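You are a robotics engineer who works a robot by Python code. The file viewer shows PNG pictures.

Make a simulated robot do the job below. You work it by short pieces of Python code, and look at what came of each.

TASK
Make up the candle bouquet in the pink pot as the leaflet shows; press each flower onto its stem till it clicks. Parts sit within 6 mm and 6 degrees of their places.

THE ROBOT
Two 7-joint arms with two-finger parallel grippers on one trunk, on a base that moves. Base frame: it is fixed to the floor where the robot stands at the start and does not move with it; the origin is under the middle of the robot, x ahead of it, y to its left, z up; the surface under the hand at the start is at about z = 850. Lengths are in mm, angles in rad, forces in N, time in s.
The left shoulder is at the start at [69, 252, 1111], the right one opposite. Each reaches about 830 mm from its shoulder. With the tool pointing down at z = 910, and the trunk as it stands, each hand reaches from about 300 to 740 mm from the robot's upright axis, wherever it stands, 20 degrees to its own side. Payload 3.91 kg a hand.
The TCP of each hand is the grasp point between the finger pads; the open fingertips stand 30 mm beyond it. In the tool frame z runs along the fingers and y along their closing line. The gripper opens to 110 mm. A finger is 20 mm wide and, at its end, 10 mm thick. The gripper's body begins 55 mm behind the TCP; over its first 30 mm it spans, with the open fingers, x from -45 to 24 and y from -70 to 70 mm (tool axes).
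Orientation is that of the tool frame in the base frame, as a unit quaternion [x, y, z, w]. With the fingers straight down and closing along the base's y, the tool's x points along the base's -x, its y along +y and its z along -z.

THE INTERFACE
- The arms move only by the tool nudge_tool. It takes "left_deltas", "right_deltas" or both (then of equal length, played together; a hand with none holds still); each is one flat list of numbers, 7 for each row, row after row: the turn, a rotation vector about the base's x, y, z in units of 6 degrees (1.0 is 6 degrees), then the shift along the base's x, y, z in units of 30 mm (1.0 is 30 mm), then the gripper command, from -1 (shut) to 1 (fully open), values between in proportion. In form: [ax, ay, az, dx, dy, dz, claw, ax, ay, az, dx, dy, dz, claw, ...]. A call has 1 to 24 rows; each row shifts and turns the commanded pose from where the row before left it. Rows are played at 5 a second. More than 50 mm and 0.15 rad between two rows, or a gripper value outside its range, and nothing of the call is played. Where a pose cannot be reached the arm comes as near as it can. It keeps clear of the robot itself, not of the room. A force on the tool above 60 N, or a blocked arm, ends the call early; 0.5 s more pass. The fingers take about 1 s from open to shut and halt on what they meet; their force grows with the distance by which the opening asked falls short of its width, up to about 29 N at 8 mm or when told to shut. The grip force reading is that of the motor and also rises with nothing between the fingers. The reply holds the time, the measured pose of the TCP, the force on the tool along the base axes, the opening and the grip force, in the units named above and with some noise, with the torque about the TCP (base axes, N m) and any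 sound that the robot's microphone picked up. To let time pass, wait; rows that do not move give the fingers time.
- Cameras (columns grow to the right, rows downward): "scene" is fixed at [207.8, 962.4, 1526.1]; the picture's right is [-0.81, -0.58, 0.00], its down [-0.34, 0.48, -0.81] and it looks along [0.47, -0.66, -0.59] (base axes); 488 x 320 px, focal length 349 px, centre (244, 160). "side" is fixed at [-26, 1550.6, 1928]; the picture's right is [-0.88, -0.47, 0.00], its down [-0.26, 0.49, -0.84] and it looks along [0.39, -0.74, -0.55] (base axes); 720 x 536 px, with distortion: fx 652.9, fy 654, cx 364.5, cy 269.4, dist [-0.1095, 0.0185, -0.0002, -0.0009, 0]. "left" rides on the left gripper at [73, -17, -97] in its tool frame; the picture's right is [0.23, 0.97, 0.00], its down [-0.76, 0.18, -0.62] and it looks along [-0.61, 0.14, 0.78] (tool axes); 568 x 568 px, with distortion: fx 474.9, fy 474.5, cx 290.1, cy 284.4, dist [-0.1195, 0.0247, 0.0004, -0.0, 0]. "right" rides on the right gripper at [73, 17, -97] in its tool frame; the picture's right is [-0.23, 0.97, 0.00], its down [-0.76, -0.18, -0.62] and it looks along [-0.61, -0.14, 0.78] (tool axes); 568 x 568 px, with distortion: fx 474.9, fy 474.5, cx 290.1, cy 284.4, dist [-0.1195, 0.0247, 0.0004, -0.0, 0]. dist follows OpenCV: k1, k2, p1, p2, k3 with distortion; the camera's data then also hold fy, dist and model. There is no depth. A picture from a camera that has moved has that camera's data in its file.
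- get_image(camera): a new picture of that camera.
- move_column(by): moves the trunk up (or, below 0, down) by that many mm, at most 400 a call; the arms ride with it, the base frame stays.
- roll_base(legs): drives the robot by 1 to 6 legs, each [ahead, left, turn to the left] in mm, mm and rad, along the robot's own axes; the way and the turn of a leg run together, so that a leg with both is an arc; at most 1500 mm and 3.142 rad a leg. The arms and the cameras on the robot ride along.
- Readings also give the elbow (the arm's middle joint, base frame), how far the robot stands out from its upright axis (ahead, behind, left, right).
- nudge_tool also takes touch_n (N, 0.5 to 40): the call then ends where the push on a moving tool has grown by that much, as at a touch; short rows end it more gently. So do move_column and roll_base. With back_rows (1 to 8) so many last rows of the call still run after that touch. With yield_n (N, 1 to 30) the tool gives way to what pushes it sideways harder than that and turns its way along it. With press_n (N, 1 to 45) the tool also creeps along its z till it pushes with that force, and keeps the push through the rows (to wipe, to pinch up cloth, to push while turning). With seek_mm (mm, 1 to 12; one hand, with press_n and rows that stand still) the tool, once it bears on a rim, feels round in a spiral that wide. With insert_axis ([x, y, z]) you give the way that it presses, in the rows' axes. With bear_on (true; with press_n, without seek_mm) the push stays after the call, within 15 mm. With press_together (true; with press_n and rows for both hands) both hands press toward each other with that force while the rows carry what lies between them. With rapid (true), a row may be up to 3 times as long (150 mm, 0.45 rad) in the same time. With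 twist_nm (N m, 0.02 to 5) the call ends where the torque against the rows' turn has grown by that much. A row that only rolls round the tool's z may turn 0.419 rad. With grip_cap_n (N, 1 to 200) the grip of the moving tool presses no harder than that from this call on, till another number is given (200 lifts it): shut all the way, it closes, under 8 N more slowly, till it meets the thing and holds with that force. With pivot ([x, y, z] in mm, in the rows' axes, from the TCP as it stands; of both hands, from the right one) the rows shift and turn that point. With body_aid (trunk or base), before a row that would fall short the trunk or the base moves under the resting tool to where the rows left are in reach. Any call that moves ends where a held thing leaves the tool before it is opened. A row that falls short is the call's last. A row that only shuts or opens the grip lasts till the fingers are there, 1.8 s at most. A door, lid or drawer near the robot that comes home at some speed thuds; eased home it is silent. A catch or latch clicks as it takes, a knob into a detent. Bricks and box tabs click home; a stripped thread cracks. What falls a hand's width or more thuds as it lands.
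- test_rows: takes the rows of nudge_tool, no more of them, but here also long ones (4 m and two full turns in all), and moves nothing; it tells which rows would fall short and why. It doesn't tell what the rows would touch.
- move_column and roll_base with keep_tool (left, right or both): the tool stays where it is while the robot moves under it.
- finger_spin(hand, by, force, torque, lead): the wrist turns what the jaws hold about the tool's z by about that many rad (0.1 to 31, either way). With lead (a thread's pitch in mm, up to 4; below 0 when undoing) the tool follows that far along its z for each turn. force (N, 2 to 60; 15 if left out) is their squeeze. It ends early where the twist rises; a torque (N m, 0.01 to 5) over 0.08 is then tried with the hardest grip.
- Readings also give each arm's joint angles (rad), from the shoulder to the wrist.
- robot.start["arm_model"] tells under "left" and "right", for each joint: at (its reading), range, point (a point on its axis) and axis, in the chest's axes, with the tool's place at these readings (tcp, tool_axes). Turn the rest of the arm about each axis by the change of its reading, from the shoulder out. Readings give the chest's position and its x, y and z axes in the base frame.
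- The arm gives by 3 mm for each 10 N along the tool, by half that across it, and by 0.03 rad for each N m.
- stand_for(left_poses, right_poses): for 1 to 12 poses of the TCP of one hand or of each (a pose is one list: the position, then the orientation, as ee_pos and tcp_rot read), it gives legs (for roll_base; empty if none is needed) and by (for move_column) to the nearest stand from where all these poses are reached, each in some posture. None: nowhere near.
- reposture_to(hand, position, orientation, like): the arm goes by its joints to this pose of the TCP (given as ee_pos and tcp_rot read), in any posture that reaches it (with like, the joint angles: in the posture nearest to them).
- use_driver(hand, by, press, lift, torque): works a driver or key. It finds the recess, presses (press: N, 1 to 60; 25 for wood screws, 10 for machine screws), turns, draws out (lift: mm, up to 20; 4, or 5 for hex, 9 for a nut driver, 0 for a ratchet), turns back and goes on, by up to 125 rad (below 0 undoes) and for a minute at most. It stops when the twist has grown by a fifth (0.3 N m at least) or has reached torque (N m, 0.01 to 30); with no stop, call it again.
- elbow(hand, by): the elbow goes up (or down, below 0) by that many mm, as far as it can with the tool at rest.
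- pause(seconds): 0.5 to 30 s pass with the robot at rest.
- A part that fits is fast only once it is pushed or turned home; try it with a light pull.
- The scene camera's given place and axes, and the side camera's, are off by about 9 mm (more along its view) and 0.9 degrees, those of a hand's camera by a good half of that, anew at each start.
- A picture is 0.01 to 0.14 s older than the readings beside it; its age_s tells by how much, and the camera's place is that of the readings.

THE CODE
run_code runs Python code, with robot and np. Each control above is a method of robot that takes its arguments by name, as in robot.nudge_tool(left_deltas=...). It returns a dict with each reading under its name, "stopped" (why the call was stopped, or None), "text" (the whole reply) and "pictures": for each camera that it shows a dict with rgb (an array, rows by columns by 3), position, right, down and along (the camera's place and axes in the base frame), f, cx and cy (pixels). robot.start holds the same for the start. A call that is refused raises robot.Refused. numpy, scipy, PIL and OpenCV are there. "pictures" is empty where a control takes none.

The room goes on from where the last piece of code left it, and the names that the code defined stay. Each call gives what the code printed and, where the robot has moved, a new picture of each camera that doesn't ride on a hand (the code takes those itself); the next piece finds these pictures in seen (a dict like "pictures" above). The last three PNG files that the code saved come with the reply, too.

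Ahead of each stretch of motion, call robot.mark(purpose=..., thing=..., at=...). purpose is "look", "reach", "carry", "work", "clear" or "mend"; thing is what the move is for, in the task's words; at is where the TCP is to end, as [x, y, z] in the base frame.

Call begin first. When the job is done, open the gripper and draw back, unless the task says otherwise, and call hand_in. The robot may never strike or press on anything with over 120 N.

Request:
begin()

```text
The code runs in /workdir/runs/start0.
time: 0.0
left_ee_pos: [366.2, 408.2, 1190.6]
left_tcp_rot: [0.0, 1.0, 0.0, 0.0]
left_wrist_force: [-0.3, -0.5, -0.2]
left_moment: [0.05, -0.03, -0.02]
left_grip_width: 109.9
left_finger_force: 0.1
left_joint angles: [0.546, 2.155, 0.4, 1.868, 2.271, -1.756, 0.475]
left_elbow: [89.1, 521.2, 1307.1]
right_ee_pos: [429.4, 49.7, 1125.1]
right_tcp_rot: [0.0, 1.0, 0.0, 0.0]
right_wrist_force: [0.3, 0.6, 0.9]
right_moment: [-0.03, -0.01, 0.0]
right_grip_width: 109.9
right_finger_force: 0.1
right_joint angles: [2.361, 0.045, -1.281, 1.487, 1.841, -1.885, 1.527]
right_elbow: [387.6, -238.2, 1215.0]
trunk travel left (down, up): [-375.0, 139.0]
robot x, y, heading: [-1.4, 2.1, -0.004]
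stands out: [480.0, 300.0, 603.0, 316.0]
chest position: [51.0, -0.7, 1120.6]
chest axes: [[0.8749, 0.0, -0.4843], [0.0, 1.0, 0.0], [0.4843, 0.0, 0.8749]]
at 0 s; pictures: scene, side
```

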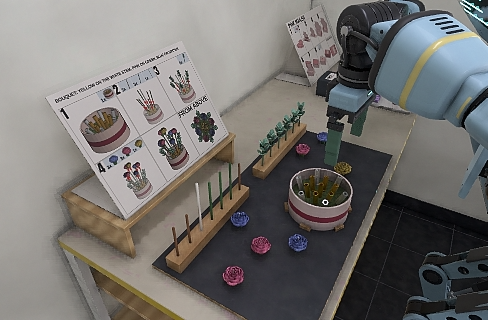

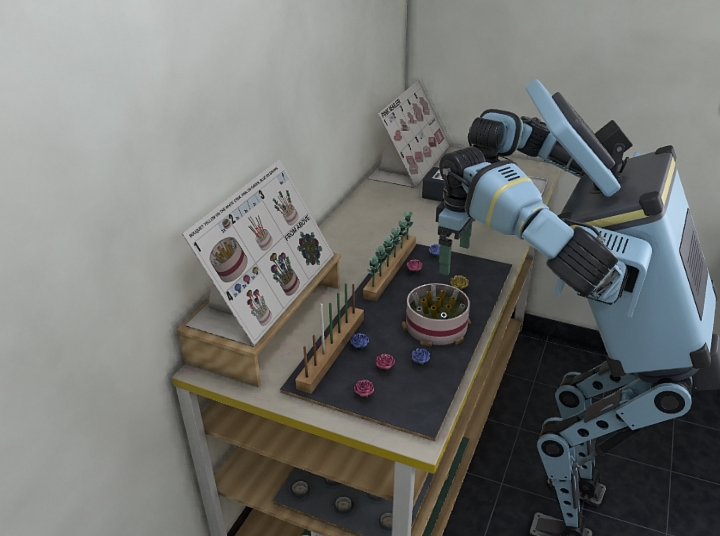

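```python
from PIL import Image
import cv2, numpy as np
print(robot.start.keys())
P={}
for c in ['left','right']:
    r=robot.get_image(camera=c); P[c]=r['pictures'][c]
    print({k:v for k,v in P[c].items() if k!='rgb'})
    Image.fromarray(P[c]['rgb']).resize((1136,1136),Image.LANCZOS).save(c+'.png')
sc=robot.start['pictures']['scene']['rgb']
Image.fromarray(sc[30:230,40:240]).resize((1200,1200),Image.LANCZOS).save('leaf.png')
```

```text
dict_keys(['stopped', 'text', 'time', 'left_ee_pos', 'left_tcp_rot', 'left_wrist_force', 'left_moment', 'left_grip_width', 'left_finger_force', 'left_joint angles', 'left_elbow', 'right_ee_pos', 'right_tcp_rot', 'right_wrist_force', 'right_moment', 'right_grip_width', 'right_finger_force', 'right_joint angles', 'right_elbow', 'trunk travel left (down, up)', 'robot x, y, heading', 'stands out', 'chest position', 'chest axes', 'pictures', 'arm_model'])
{'position': array([ 292.8,  391. , 1288.2]), 'right': array([-2.296e-01,  9.733e-01, -8.000e-04]), 'down': array([0.7611, 0.1801, 0.6231]), 'along': array([ 0.6065,  0.1425, -0.7822]), 'f': 474.9, 'cx': 290.1, 'cy': 284.4, 'fy': 474.5, 'dist': array([-0.1195,  0.0247,  0.0004, -0.    ,  0.    ]), 'model': 'radial', 'age_s': 0.039}
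{'position': array([ 356.5,   67.2, 1221. ]), 'right': array([ 2.280e-01,  9.737e-01, -9.000e-04]), 'down': array([ 0.7604, -0.1775,  0.6247]), 'along': array([ 0.6081, -0.1431, -0.7809]), 'f': 474.9, 'cx': 290.1, 'cy': 284.4, 'fy': 474.5, 'dist': array([-0.1195,  0.0247,  0.0004, -0.    ,  0.    ]), 'model': 'radial', 'age_s': 0.024}
at 0 s; pictures: left.png, right.png, leaf.png
```

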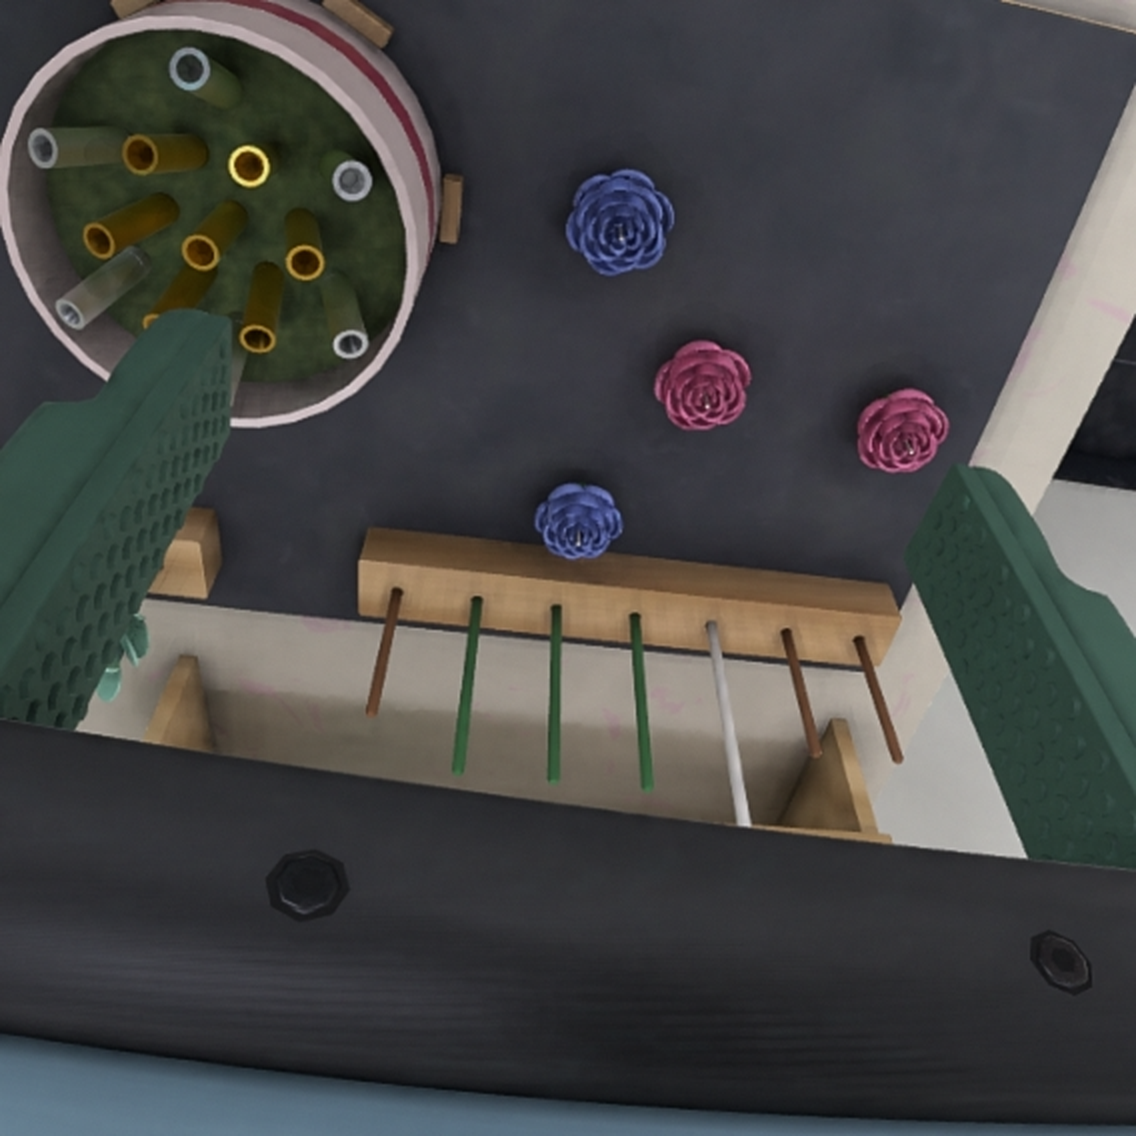

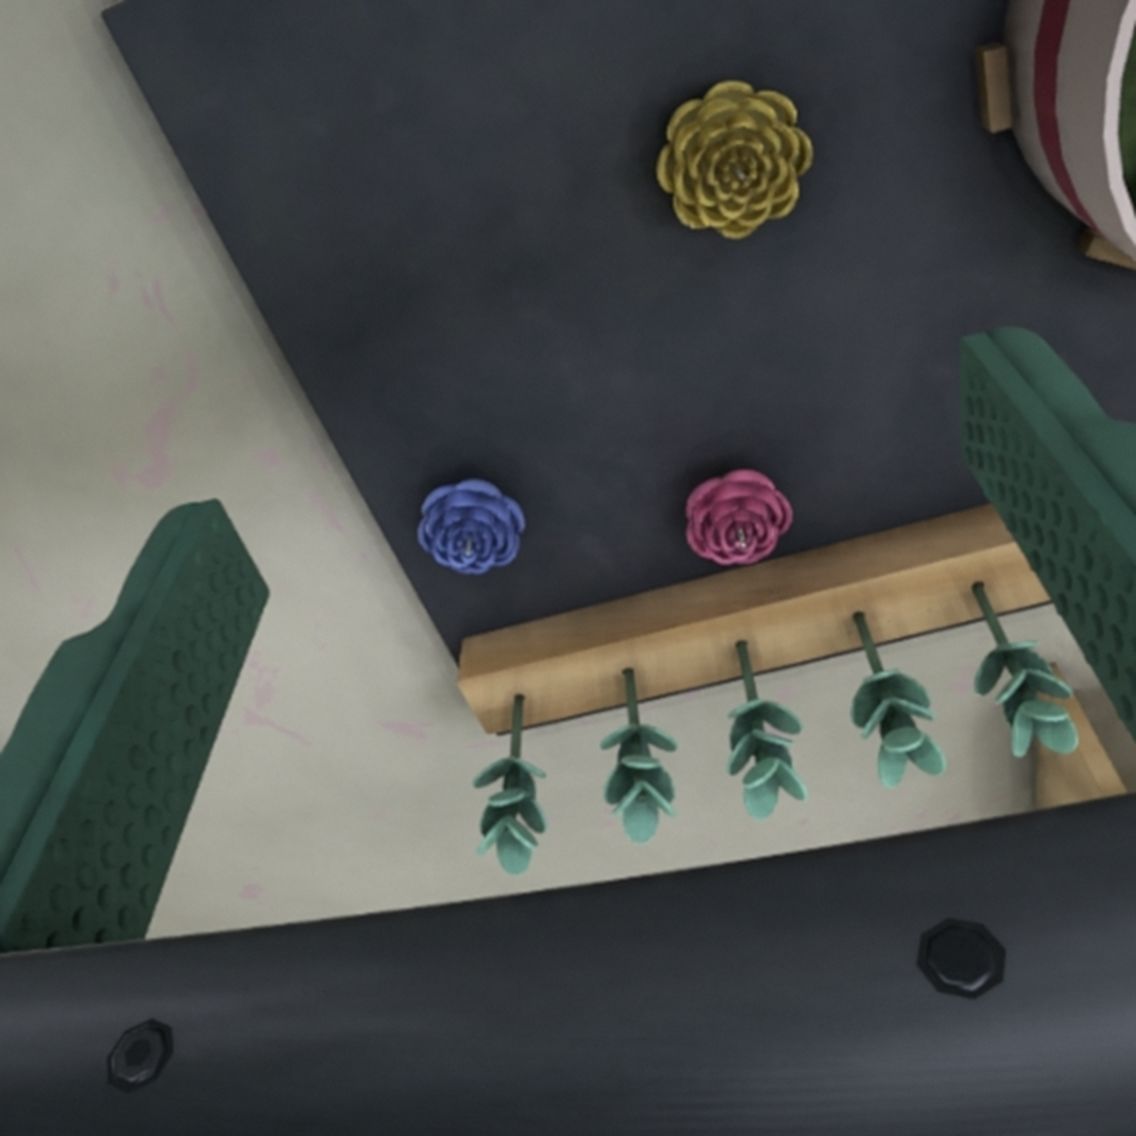

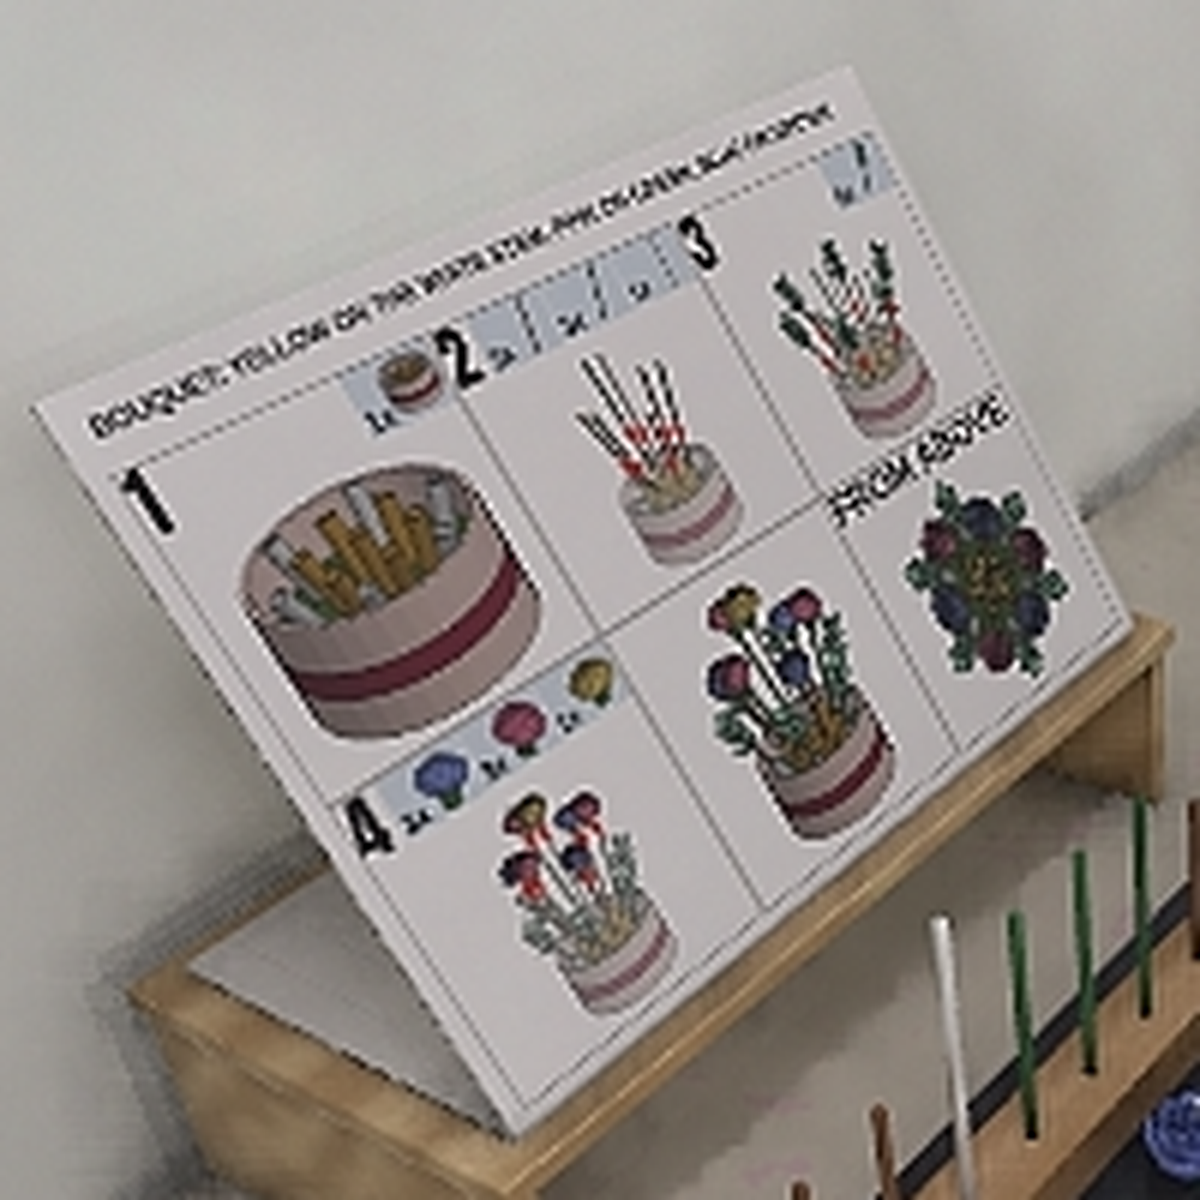

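```python
def grab(c,n=6):
    ims=[];p=None
    for i in range(n):
        p=robot.get_image(camera=c)['pictures'][c]; ims.append(p['rgb'].astype(np.float32))
    p=dict(p); p['rgb']=np.clip(np.mean(ims,0)+0.5,0,255).astype(np.uint8); p['fl']=np.mean(ims,0)
    return p
def crop(p,x0,y0,x1,y1,s,name,gain=1.0,gamma=1.0):
    im=p['fl'] if 'fl' in p else p['rgb'].astype(np.float32)
    a=cv2.resize(im[y0:y1,x0:x1],None,fx=s,fy=s,interpolation=cv2.INTER_CUBIC)
    a=np.clip(255*(np.clip(a*gain,0,255)/255)**gamma,0,255).astype(np.uint8)
    Image.fromarray(a).save(name)
P0={c:grab(c,8) for c in ['scene','side','left','right']}
for c in ['scene','side']: print({k:v for k,v in P0[c].items() if k not in('rgb','fl')})
crop(P0['side'],175,150,345,355,6,'a.png',1.3)
crop(P0['scene'],150,90,400,300,5,'b.png',1.3)
crop(P0['side'],280,200,520,420,5,'c.png',1.3)
print(robot.start['arm_model'])
```

```text
{'position': array([ 207.8,  962.4, 1526.1]), 'right': array([-0.8141, -0.5807,  0.    ]), 'down': array([-0.3399,  0.4765, -0.8108]), 'along': array([ 0.4708, -0.6601, -0.5853]), 'f': 349.0, 'cx': 244.0, 'cy': 160.0, 'age_s': 0.039}
{'position': array([ -26. , 1550.6, 1928. ]), 'right': array([-0.883 , -0.4693,  0.    ]), 'down': array([-0.2579,  0.4852, -0.8355]), 'along': array([ 0.3921, -0.7378, -0.5495]), 'f': 652.9, 'cx': 364.5, 'cy': 269.4, 'fy': 654.0, 'dist': array([-0.1095,  0.0185, -0.0002, -0.0009,  0.    ]), 'model': 'radial', 'age_s': 0.047}
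{'left': {'at': [0.54611, 2.15566, 0.39898, 1.86663, 2.27015, -1.7558, 0.47473], 'range': [[-1.15192, 2.96706], [-0.40143, 2.56563], [-2.56563, 2.56563], [0.03491, 2.51327], [-2.86234, 2.86234], [-2.00713, 2.00713], [-3.00197, 3.00197]], 'point': [[20.0, 182.0, 0.0], [20.0, 252.0, 0.0], [-8.6, 335.2, 47.1], [-56.9, 523.1, 179.7], [6.8, 501.0, 257.3], [147.9, 407.4, 379.5], [174.6, 407.4, 331.4]], 'axis': [[0.0, -1.0, 0.0], [0.8545, 0.0, 0.5194], [0.2867, -0.8338, -0.4718], [0.7311, 0.5087, -0.4547], [-0.6758, 0.4483, -0.5851], [-0.3988, -0.89, -0.2212], [-0.4849, -0.0001, 0.8746]], 'slides': [False, False, False, False, False, False, False], 'tcp': [240.1, 407.4, 213.4], 'tool_axes': [[-0.8746, -0.0012, -0.4849], [-0.0011, 1.0, -0.0005], [0.4849, 0.0001, -0.8746]]}, 'right': {'at': [2.36091, 0.04503, -1.2816, 1.4865, 1.84167, -1.88496, 1.52681], 'range': [[-1.15192, 2.96706], [-0.40143, 2.56563], [-2.56563, 2.56563], [0.03491, 2.51327], [-2.86234, 2.86234], [-2.00713, 2.00713], [-3.00197, 3.00197]], 'point': [[20.0, -182.0, 0.0], [20.0, -252.0, 0.0], [90.2, -256.5, 70.9], [248.8, -238.2, 243.1], [259.2, -148.6, 292.3], [235.7, 49.9, 352.9], [262.4, 49.9, 304.8]], 'axis': [[0.0, -1.0, 0.0], [0.7104, 0.0, -0.7038], [0.7031, -0.045, 0.7097], [-0.6899, -0.2849, 0.6655], [-0.1124, 0.9503, 0.2903], [0.8736, -0.0447, 0.4846], [0.4851, -0.0006, -0.8745]], 'slides': [False, False, False, False, False, False, False], 'tcp': [327.9, 49.8, 186.8], 'tool_axes': [[-0.8745, 0.0008, -0.4851], [0.001, 1.0, -0.0001], [0.4851, -0.0006, -0.8745]]}}
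at 0 s; pictures: a.png, b.png, c.png
```

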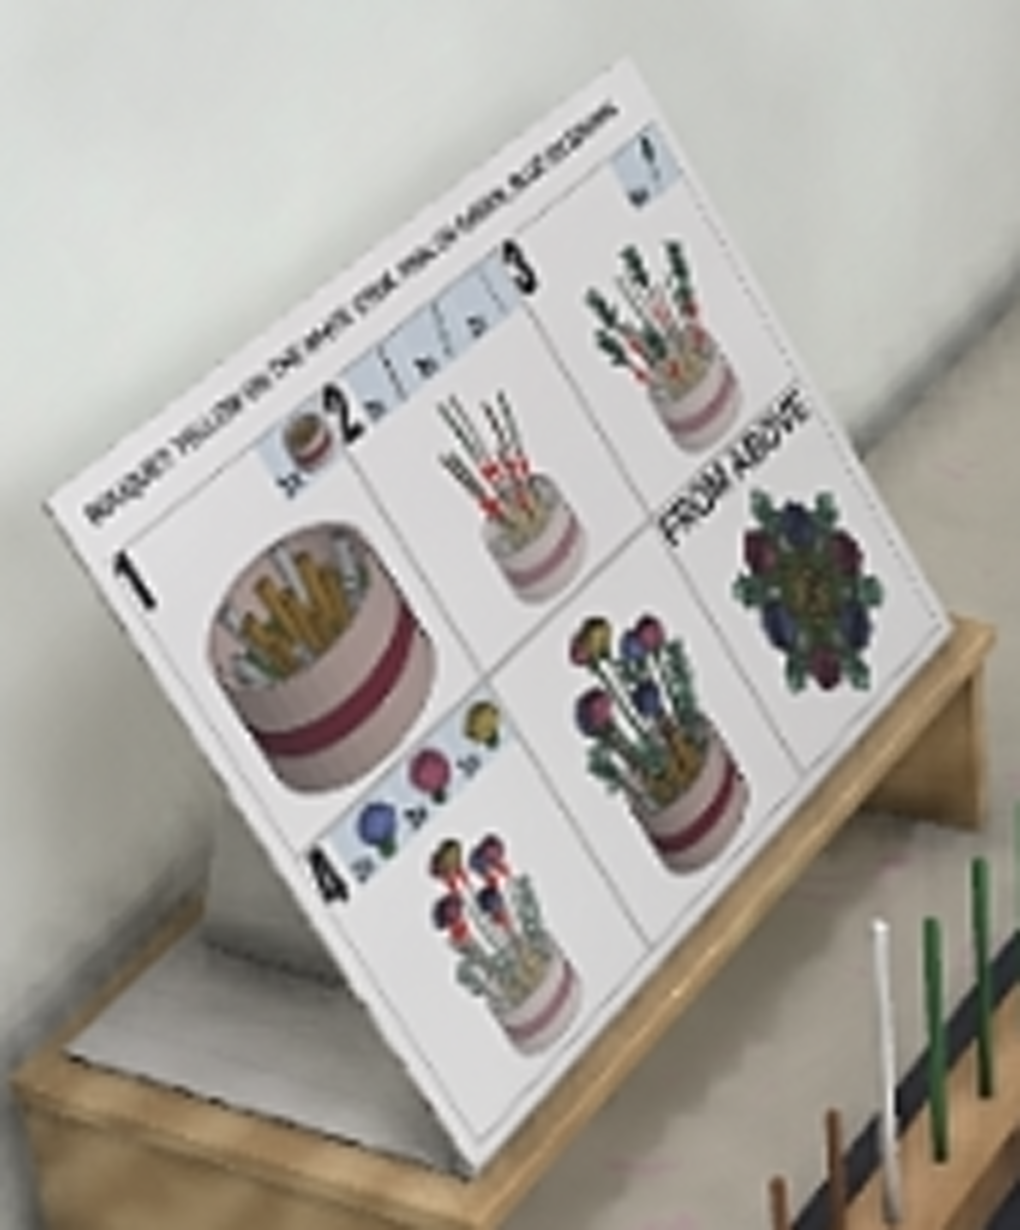

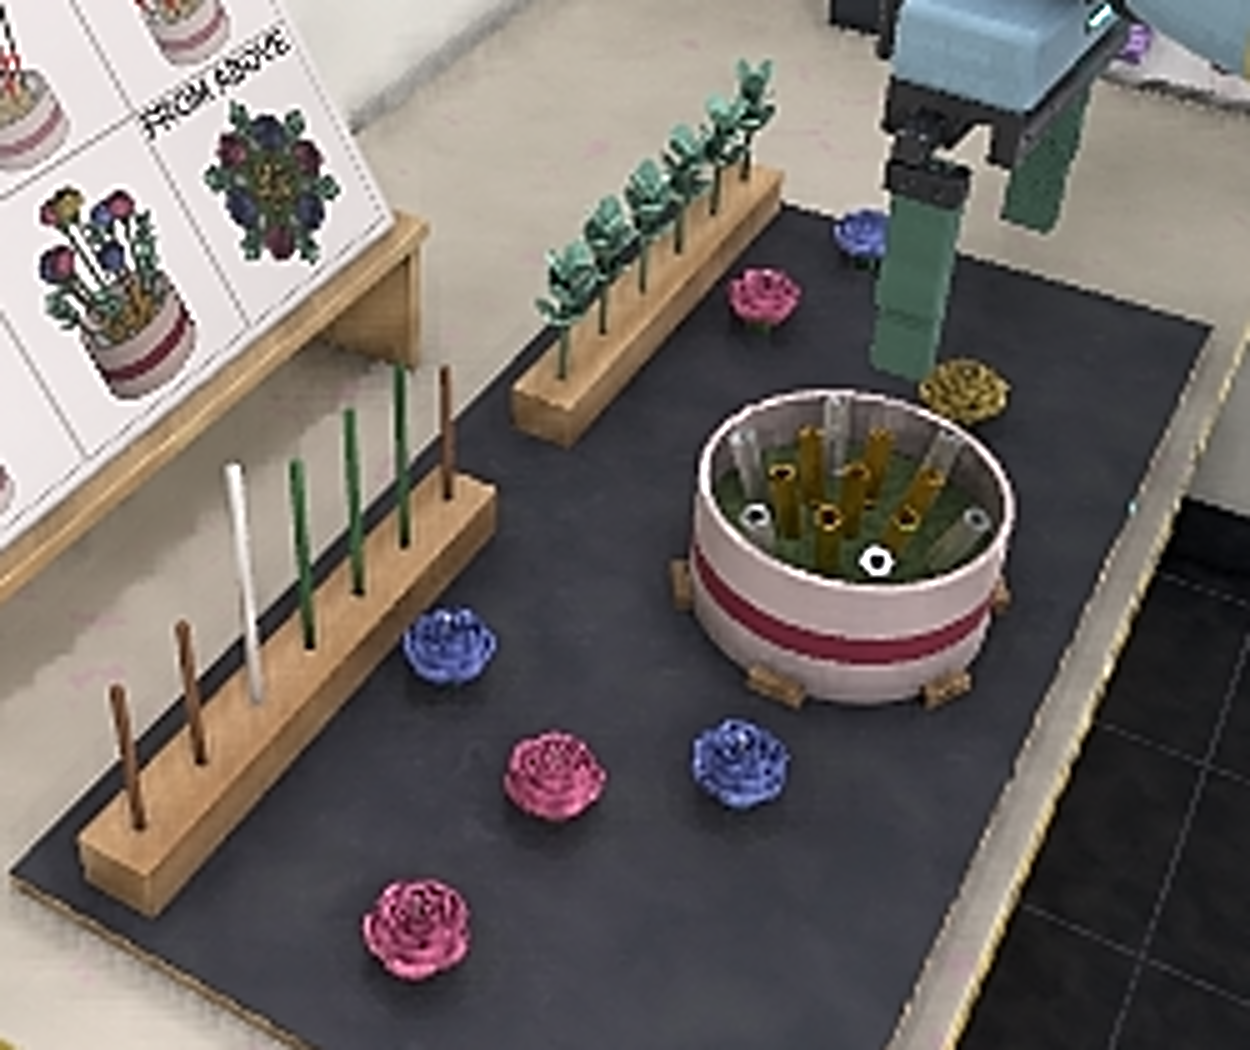

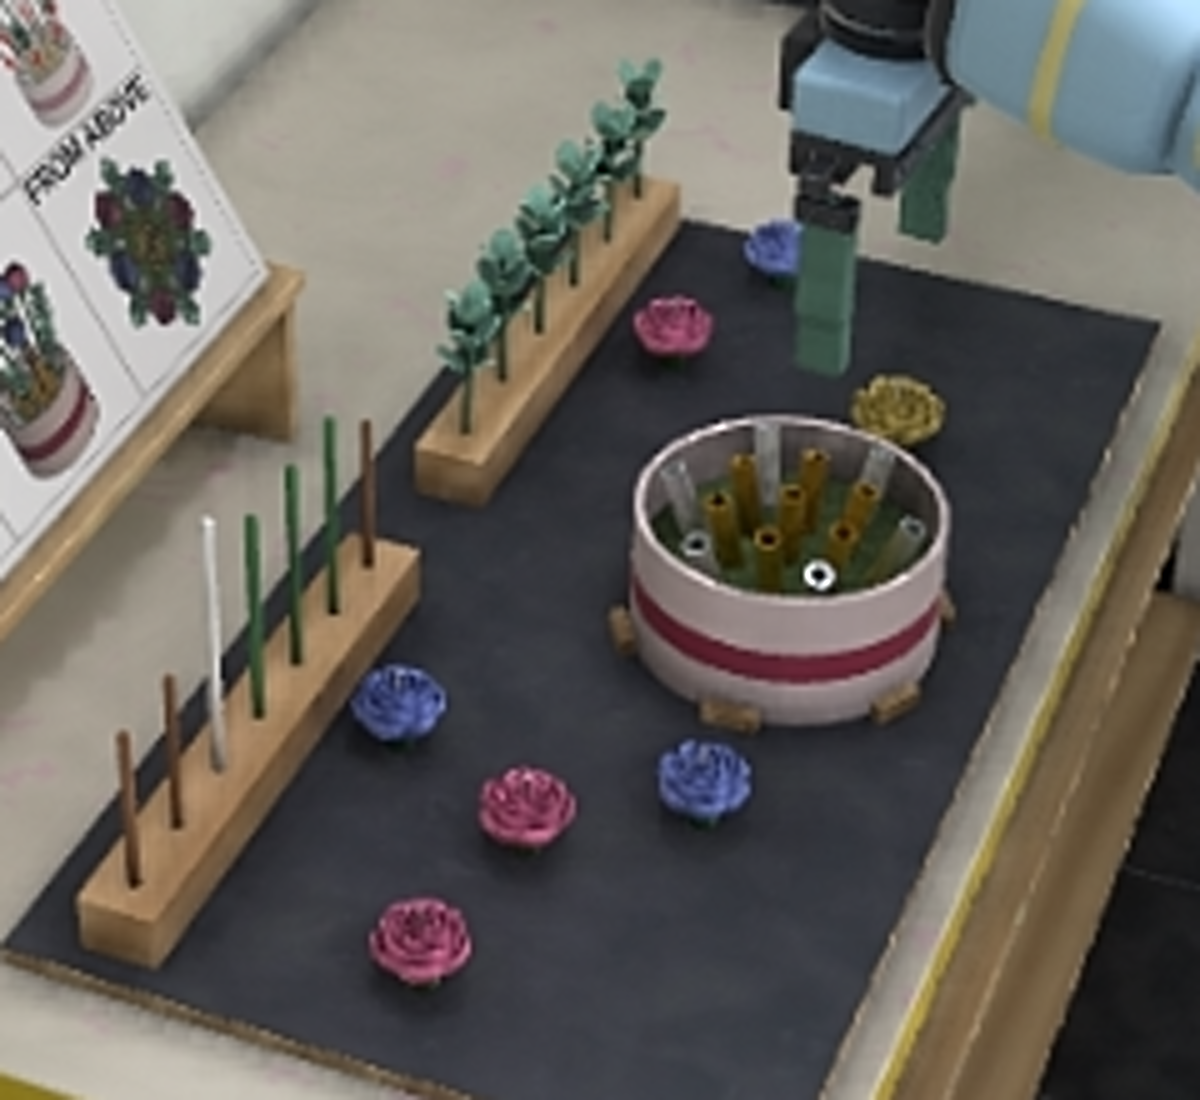

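```python
from scipy.spatial.transform import Rotation as Rot
from scipy.optimize import least_squares
from PIL import ImageDraw
np.set_printoptions(precision=2,suppress=True,linewidth=160)
def camR(p):
    R=np.array([p['right'],p['down'],p['along']],float).T
    u,s,vt=np.linalg.svd(R); return u@vt
def K_(p): return np.array([[p['f'],0,p['cx']],[0,p.get('fy',p['f']),p['cy']],[0,0,1]],float)
def D_(p): return np.array(p.get('dist',np.zeros(5)),float)
def proj(p,X):
    X=np.atleast_2d(np.array(X,float)); Xc=(X-p['position'])@camR(p)
    x=Xc[:,0]/Xc[:,2]; y=Xc[:,1]/Xc[:,2]; k1,k2,p1,p2,k3=D_(p); r2=x*x+y*y
    rad=1+k1*r2+k2*r2*r2+k3*r2**3
    xd=x*rad+2*p1*x*y+p2*(r2+2*x*x); yd=y*rad+p1*(r2+2*y*y)+2*p2*x*y
    return np.stack([p['f']*xd+p['cx'],p.get('fy',p['f'])*yd+p['cy']],1)
def ray(p,uv):
    n=cv2.undistortPointsIter(np.array(uv,float).reshape(-1,1,2),K_(p),D_(p),None,None,(3,50,1e-9)).reshape(-1,2)
    d=np.c_[n,np.ones(len(n))]@camR(p).T
    d/=np.linalg.norm(d,axis=1)[:,None]
    return d[0] if np.ndim(uv)==1 else d
def onz(p,uv,z):
    d=ray(p,uv); return p['position']+d*((z-p['position'][2])/d[...,2])[...,None]
def tri(obs):
    A=np.zeros((3,3));b=np.zeros(3)
    for p,uv in obs:
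        d=ray(p,uv);M=np.eye(3)-np.outer(d,d);A+=M;b+=M@p['position']
    X=np.linalg.solve(A,b)
    return X,[np.round(proj(p,X)[0]-uv,1) for p,uv in obs]
def gcrop(p,x0,y0,x1,y1,s,name,gain=1.0,gamma=1.0,step=10,pts=None,lines=None):
    im=p['fl'] if 'fl' in p else p['rgb'].astype(np.float32)
    a=cv2.resize(im[y0:y1,x0:x1],None,fx=s,fy=s,interpolation=cv2.INTER_CUBIC)
    a=np.clip(255*(np.clip(a*gain,0,255)/255)**gamma,0,255).astype(np.uint8)
    I=Image.fromarray(a); d=ImageDraw.Draw(I)
    T=lambda u,v:((u-x0+0.5)*s-0.5,(v-y0+0.5)*s-0.5)
    if step:
        for x in range((x0//step+1)*step,x1,step):
            X=T(x,0)[0]; d.line([X,0,X,8],fill=(255,255,0)); d.text((X-8,10),str(x),fill=(255,255,0))
        for y in range((y0//step+1)*step,y1,step):
            Y=T(0,y)[1]; d.line([0,Y,8,Y],fill=(255,255,0)); d.text((10,Y-5),str(y),fill=(255,255,0))
    if pts is not None:
        for u,v in pts:
            X,Y=T(u,v); d.line([X-4,Y,X+4,Y],fill=(255,0,0)); d.line([X,Y-4,X,Y+4],fill=(255,0,0))
    if lines is not None:
        for L in lines: d.line([T(*q) for q in L],fill=(0,255,255))
    I.save(name)
gcrop(P0['left'],0,0,240,220,5,'a.png',1.2,0.8)
gcrop(P0['scene'],280,160,360,240,14,'b.png',1.2,0.8)
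gcrop(P0['side'],398,275,478,355,14,'c.png',1.2,0.8)
```

```text
at 0 s; pictures: a.png, b.png, c.png
```

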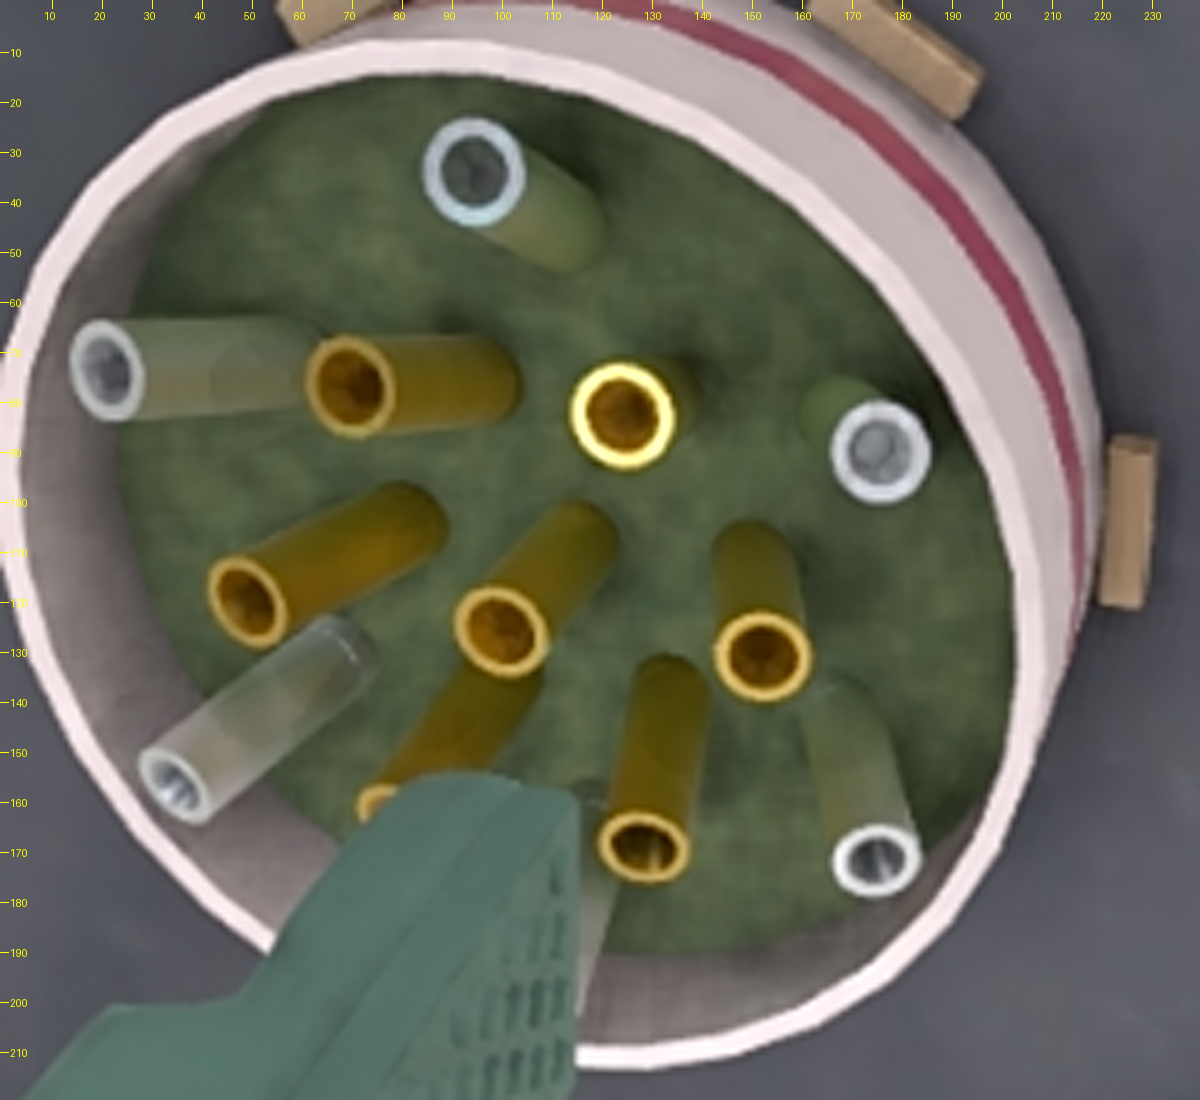

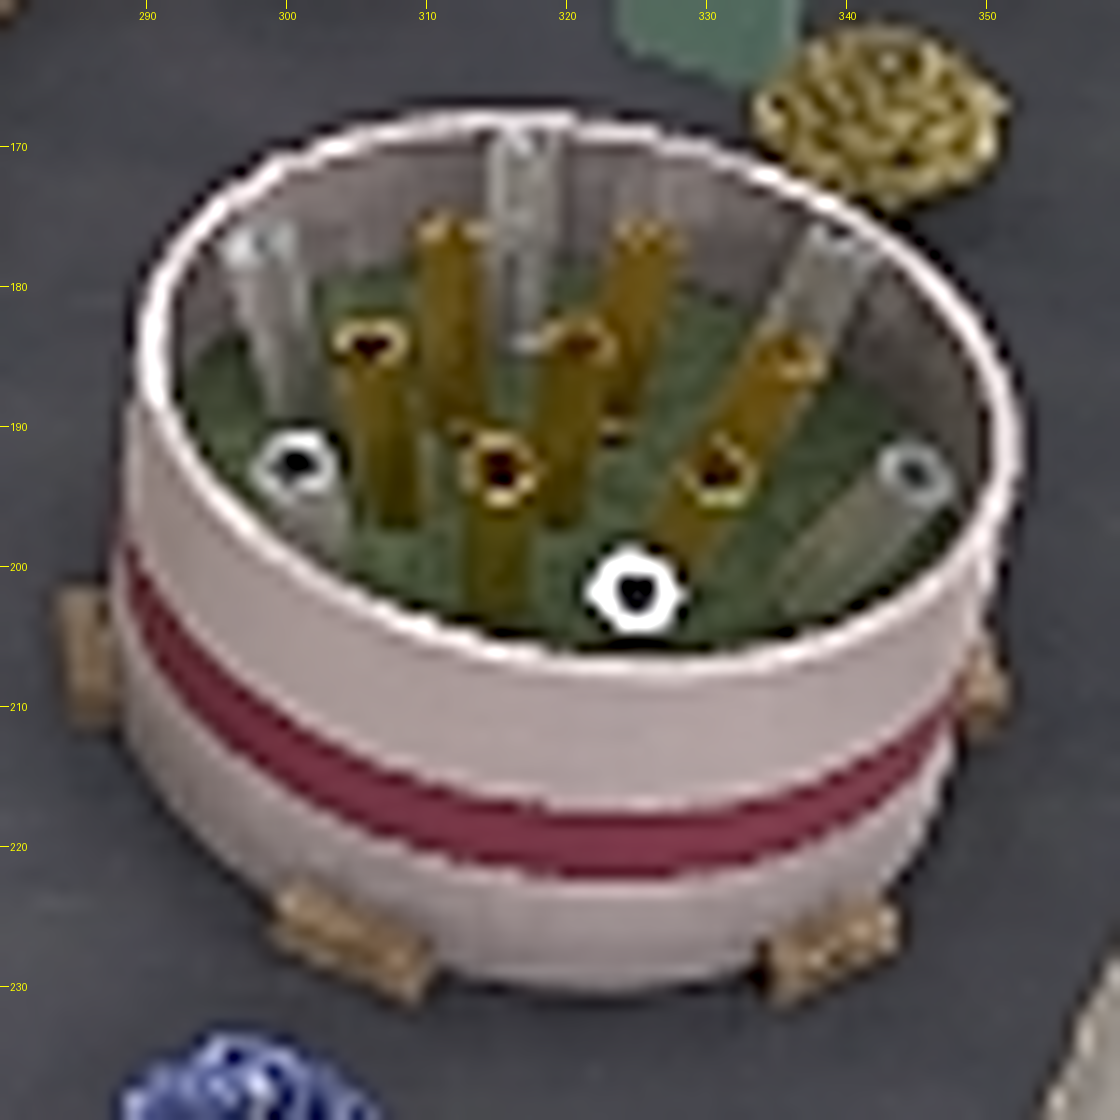

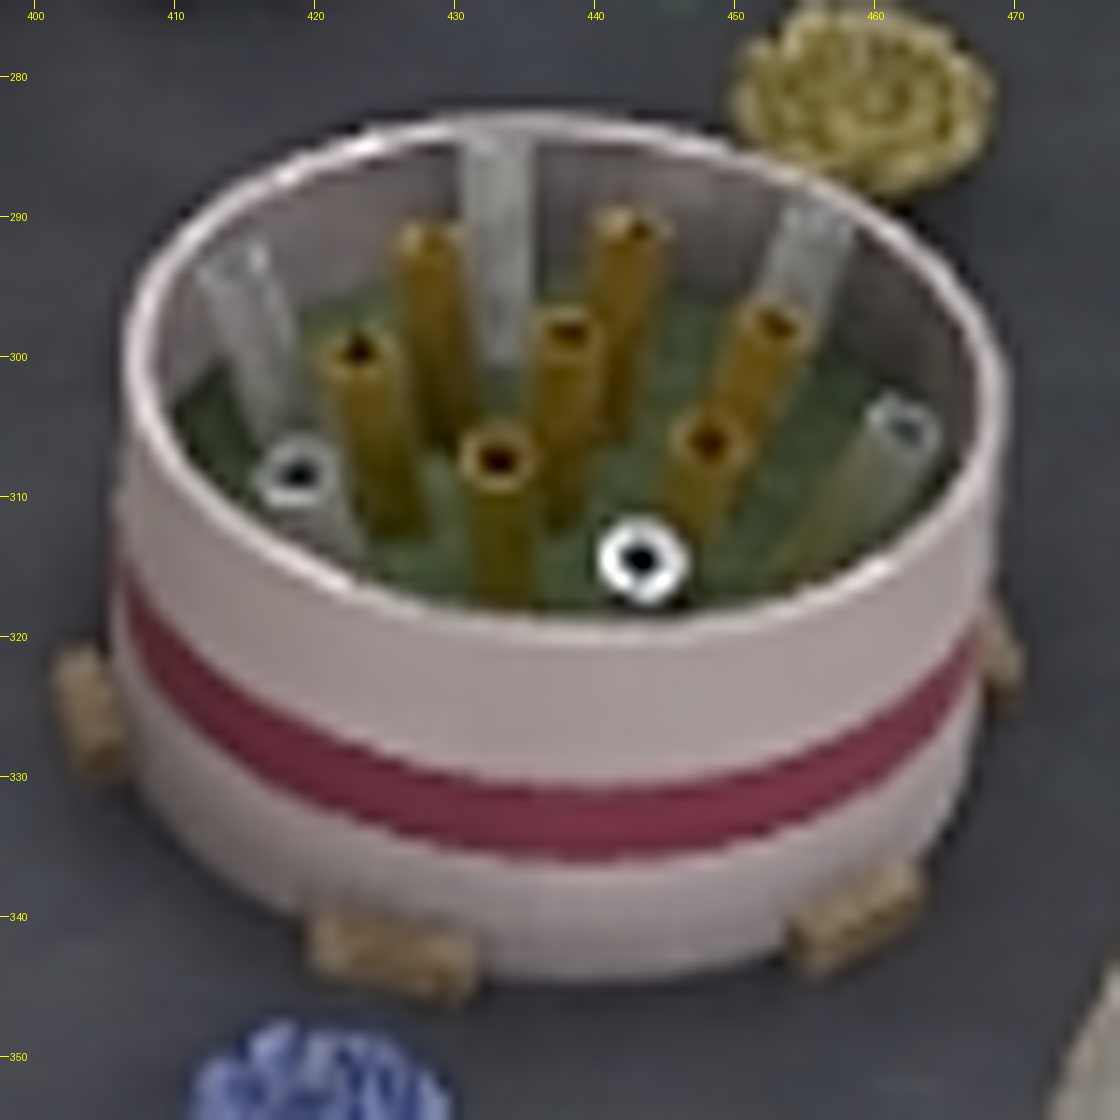

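```python
gcrop(P0['left'],165,230,475,430,4,'a.png',1.2,0.8)
gcrop(P0['scene'],150,155,260,285,9,'b.png',1.2,0.8)
gcrop(P0['side'],275,275,380,405,9,'c.png',1.2,0.8)
```

```text
at 0 s; pictures: a.png, b.png, c.png
```

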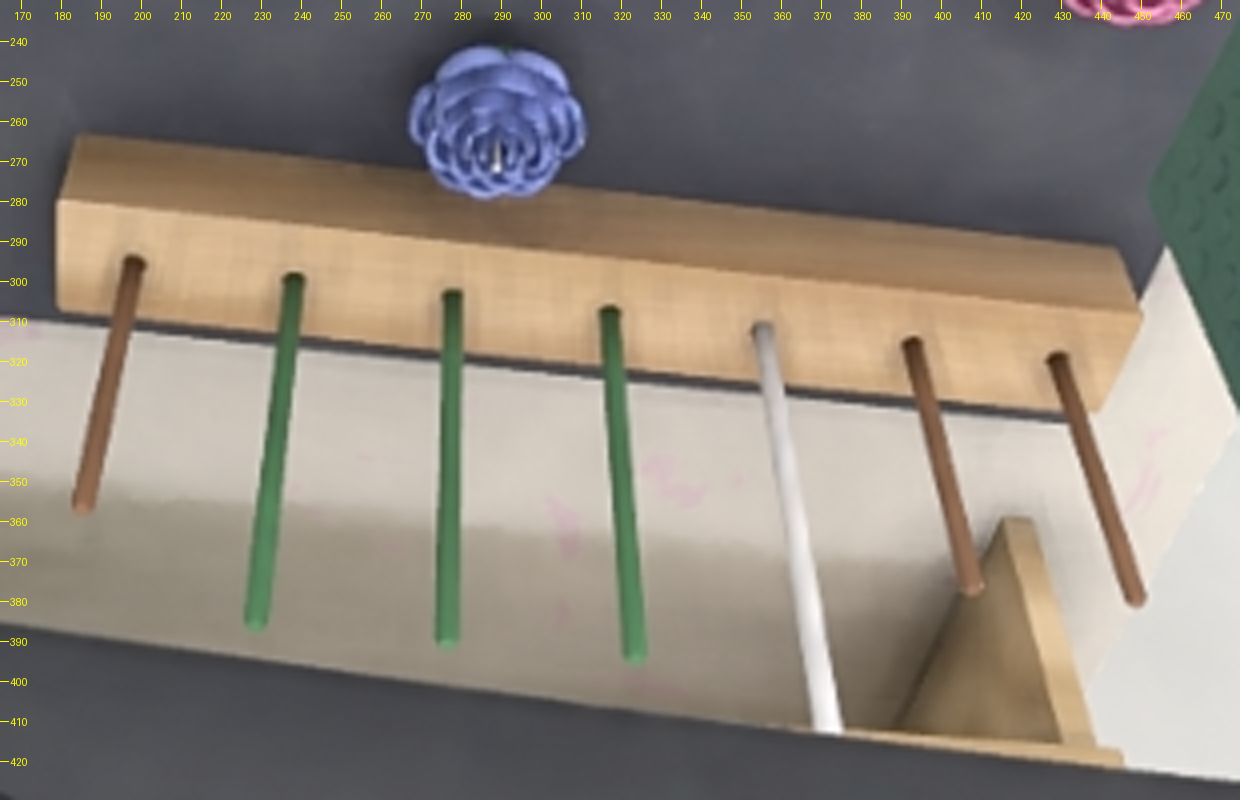

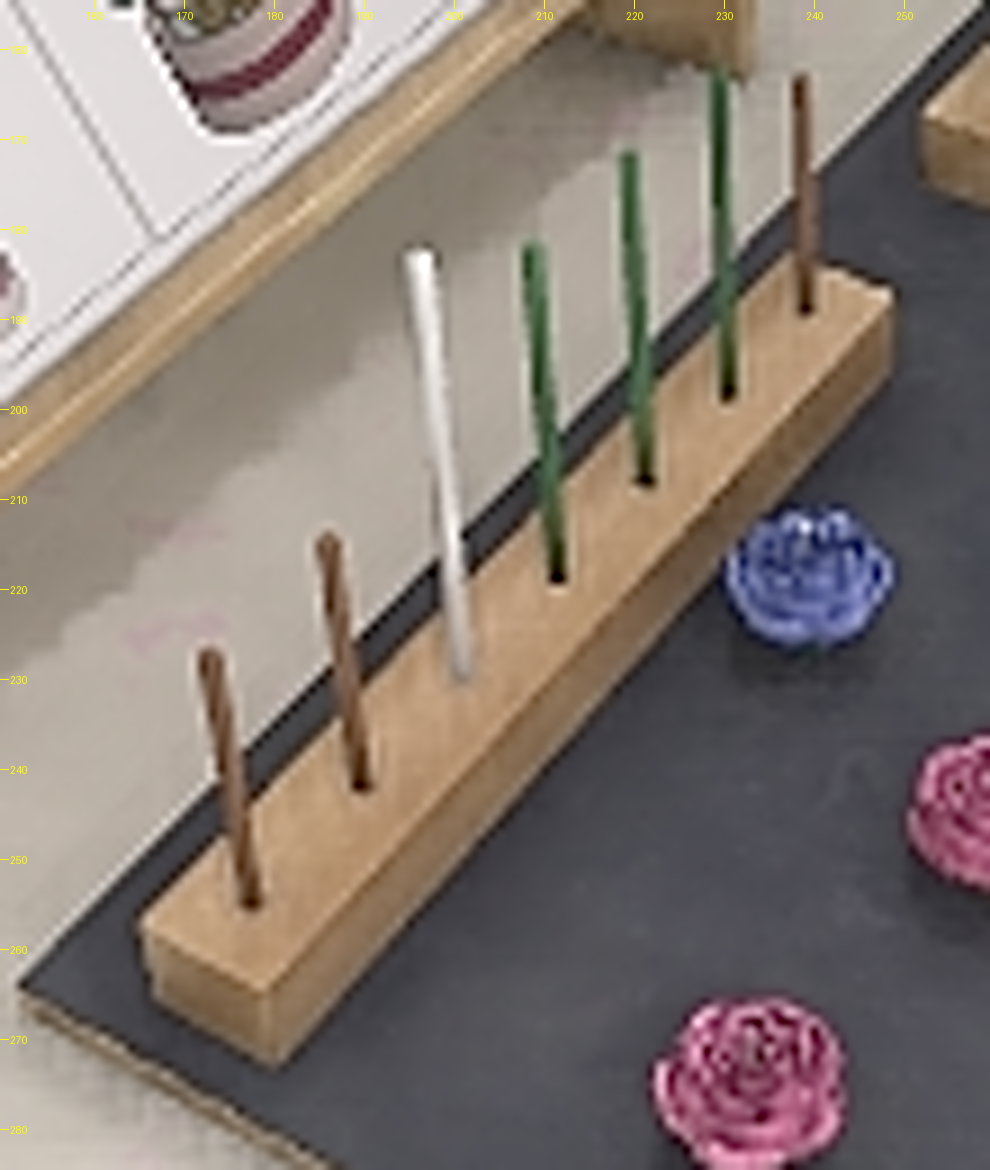

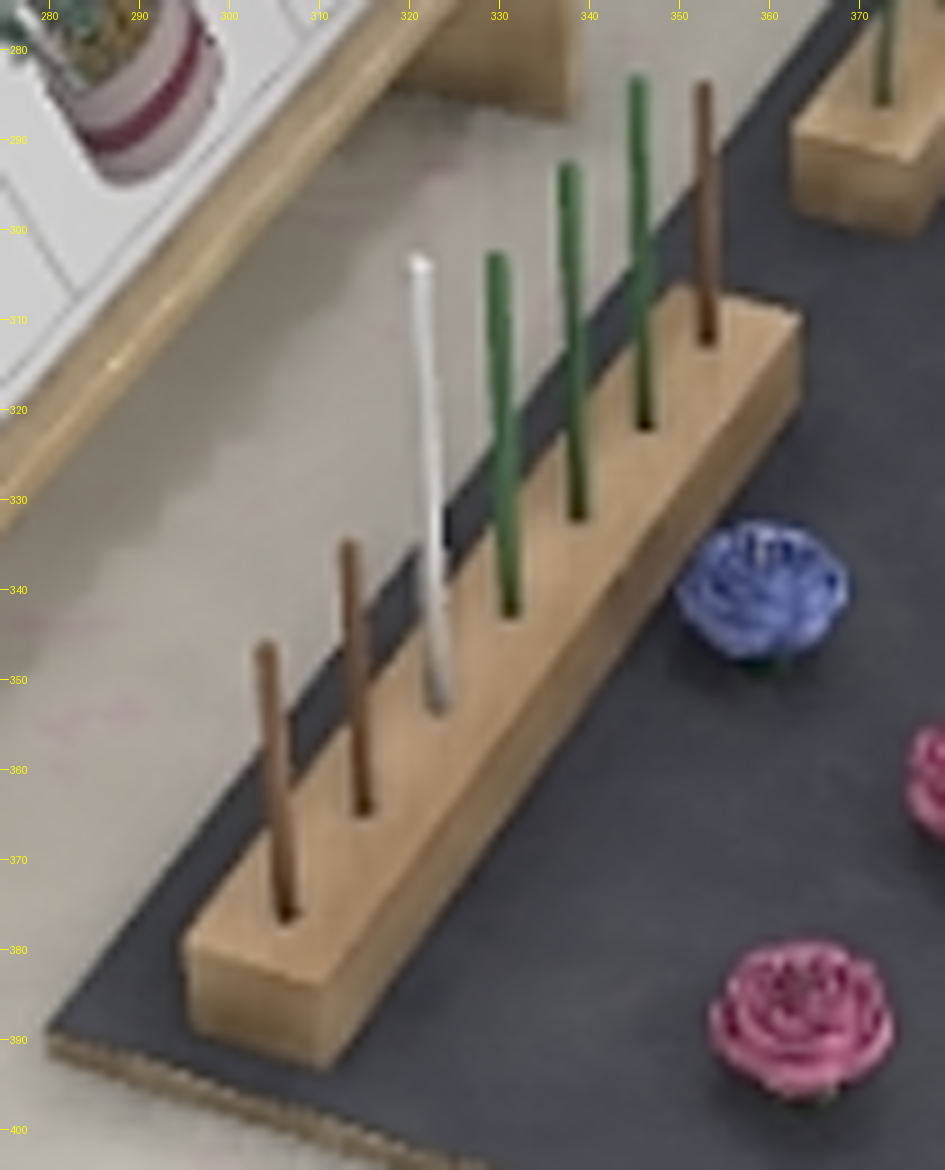

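```python
gcrop(P0['right'],200,220,560,450,3,'a.png',1.2,0.8)
gcrop(P0['scene'],245,95,345,185,11,'b.png',1.2,0.8)
gcrop(P0['side'],355,205,455,305,11,'c.png',1.2,0.8)
```

```text
at 0 s; pictures: a.png, b.png, c.png
```

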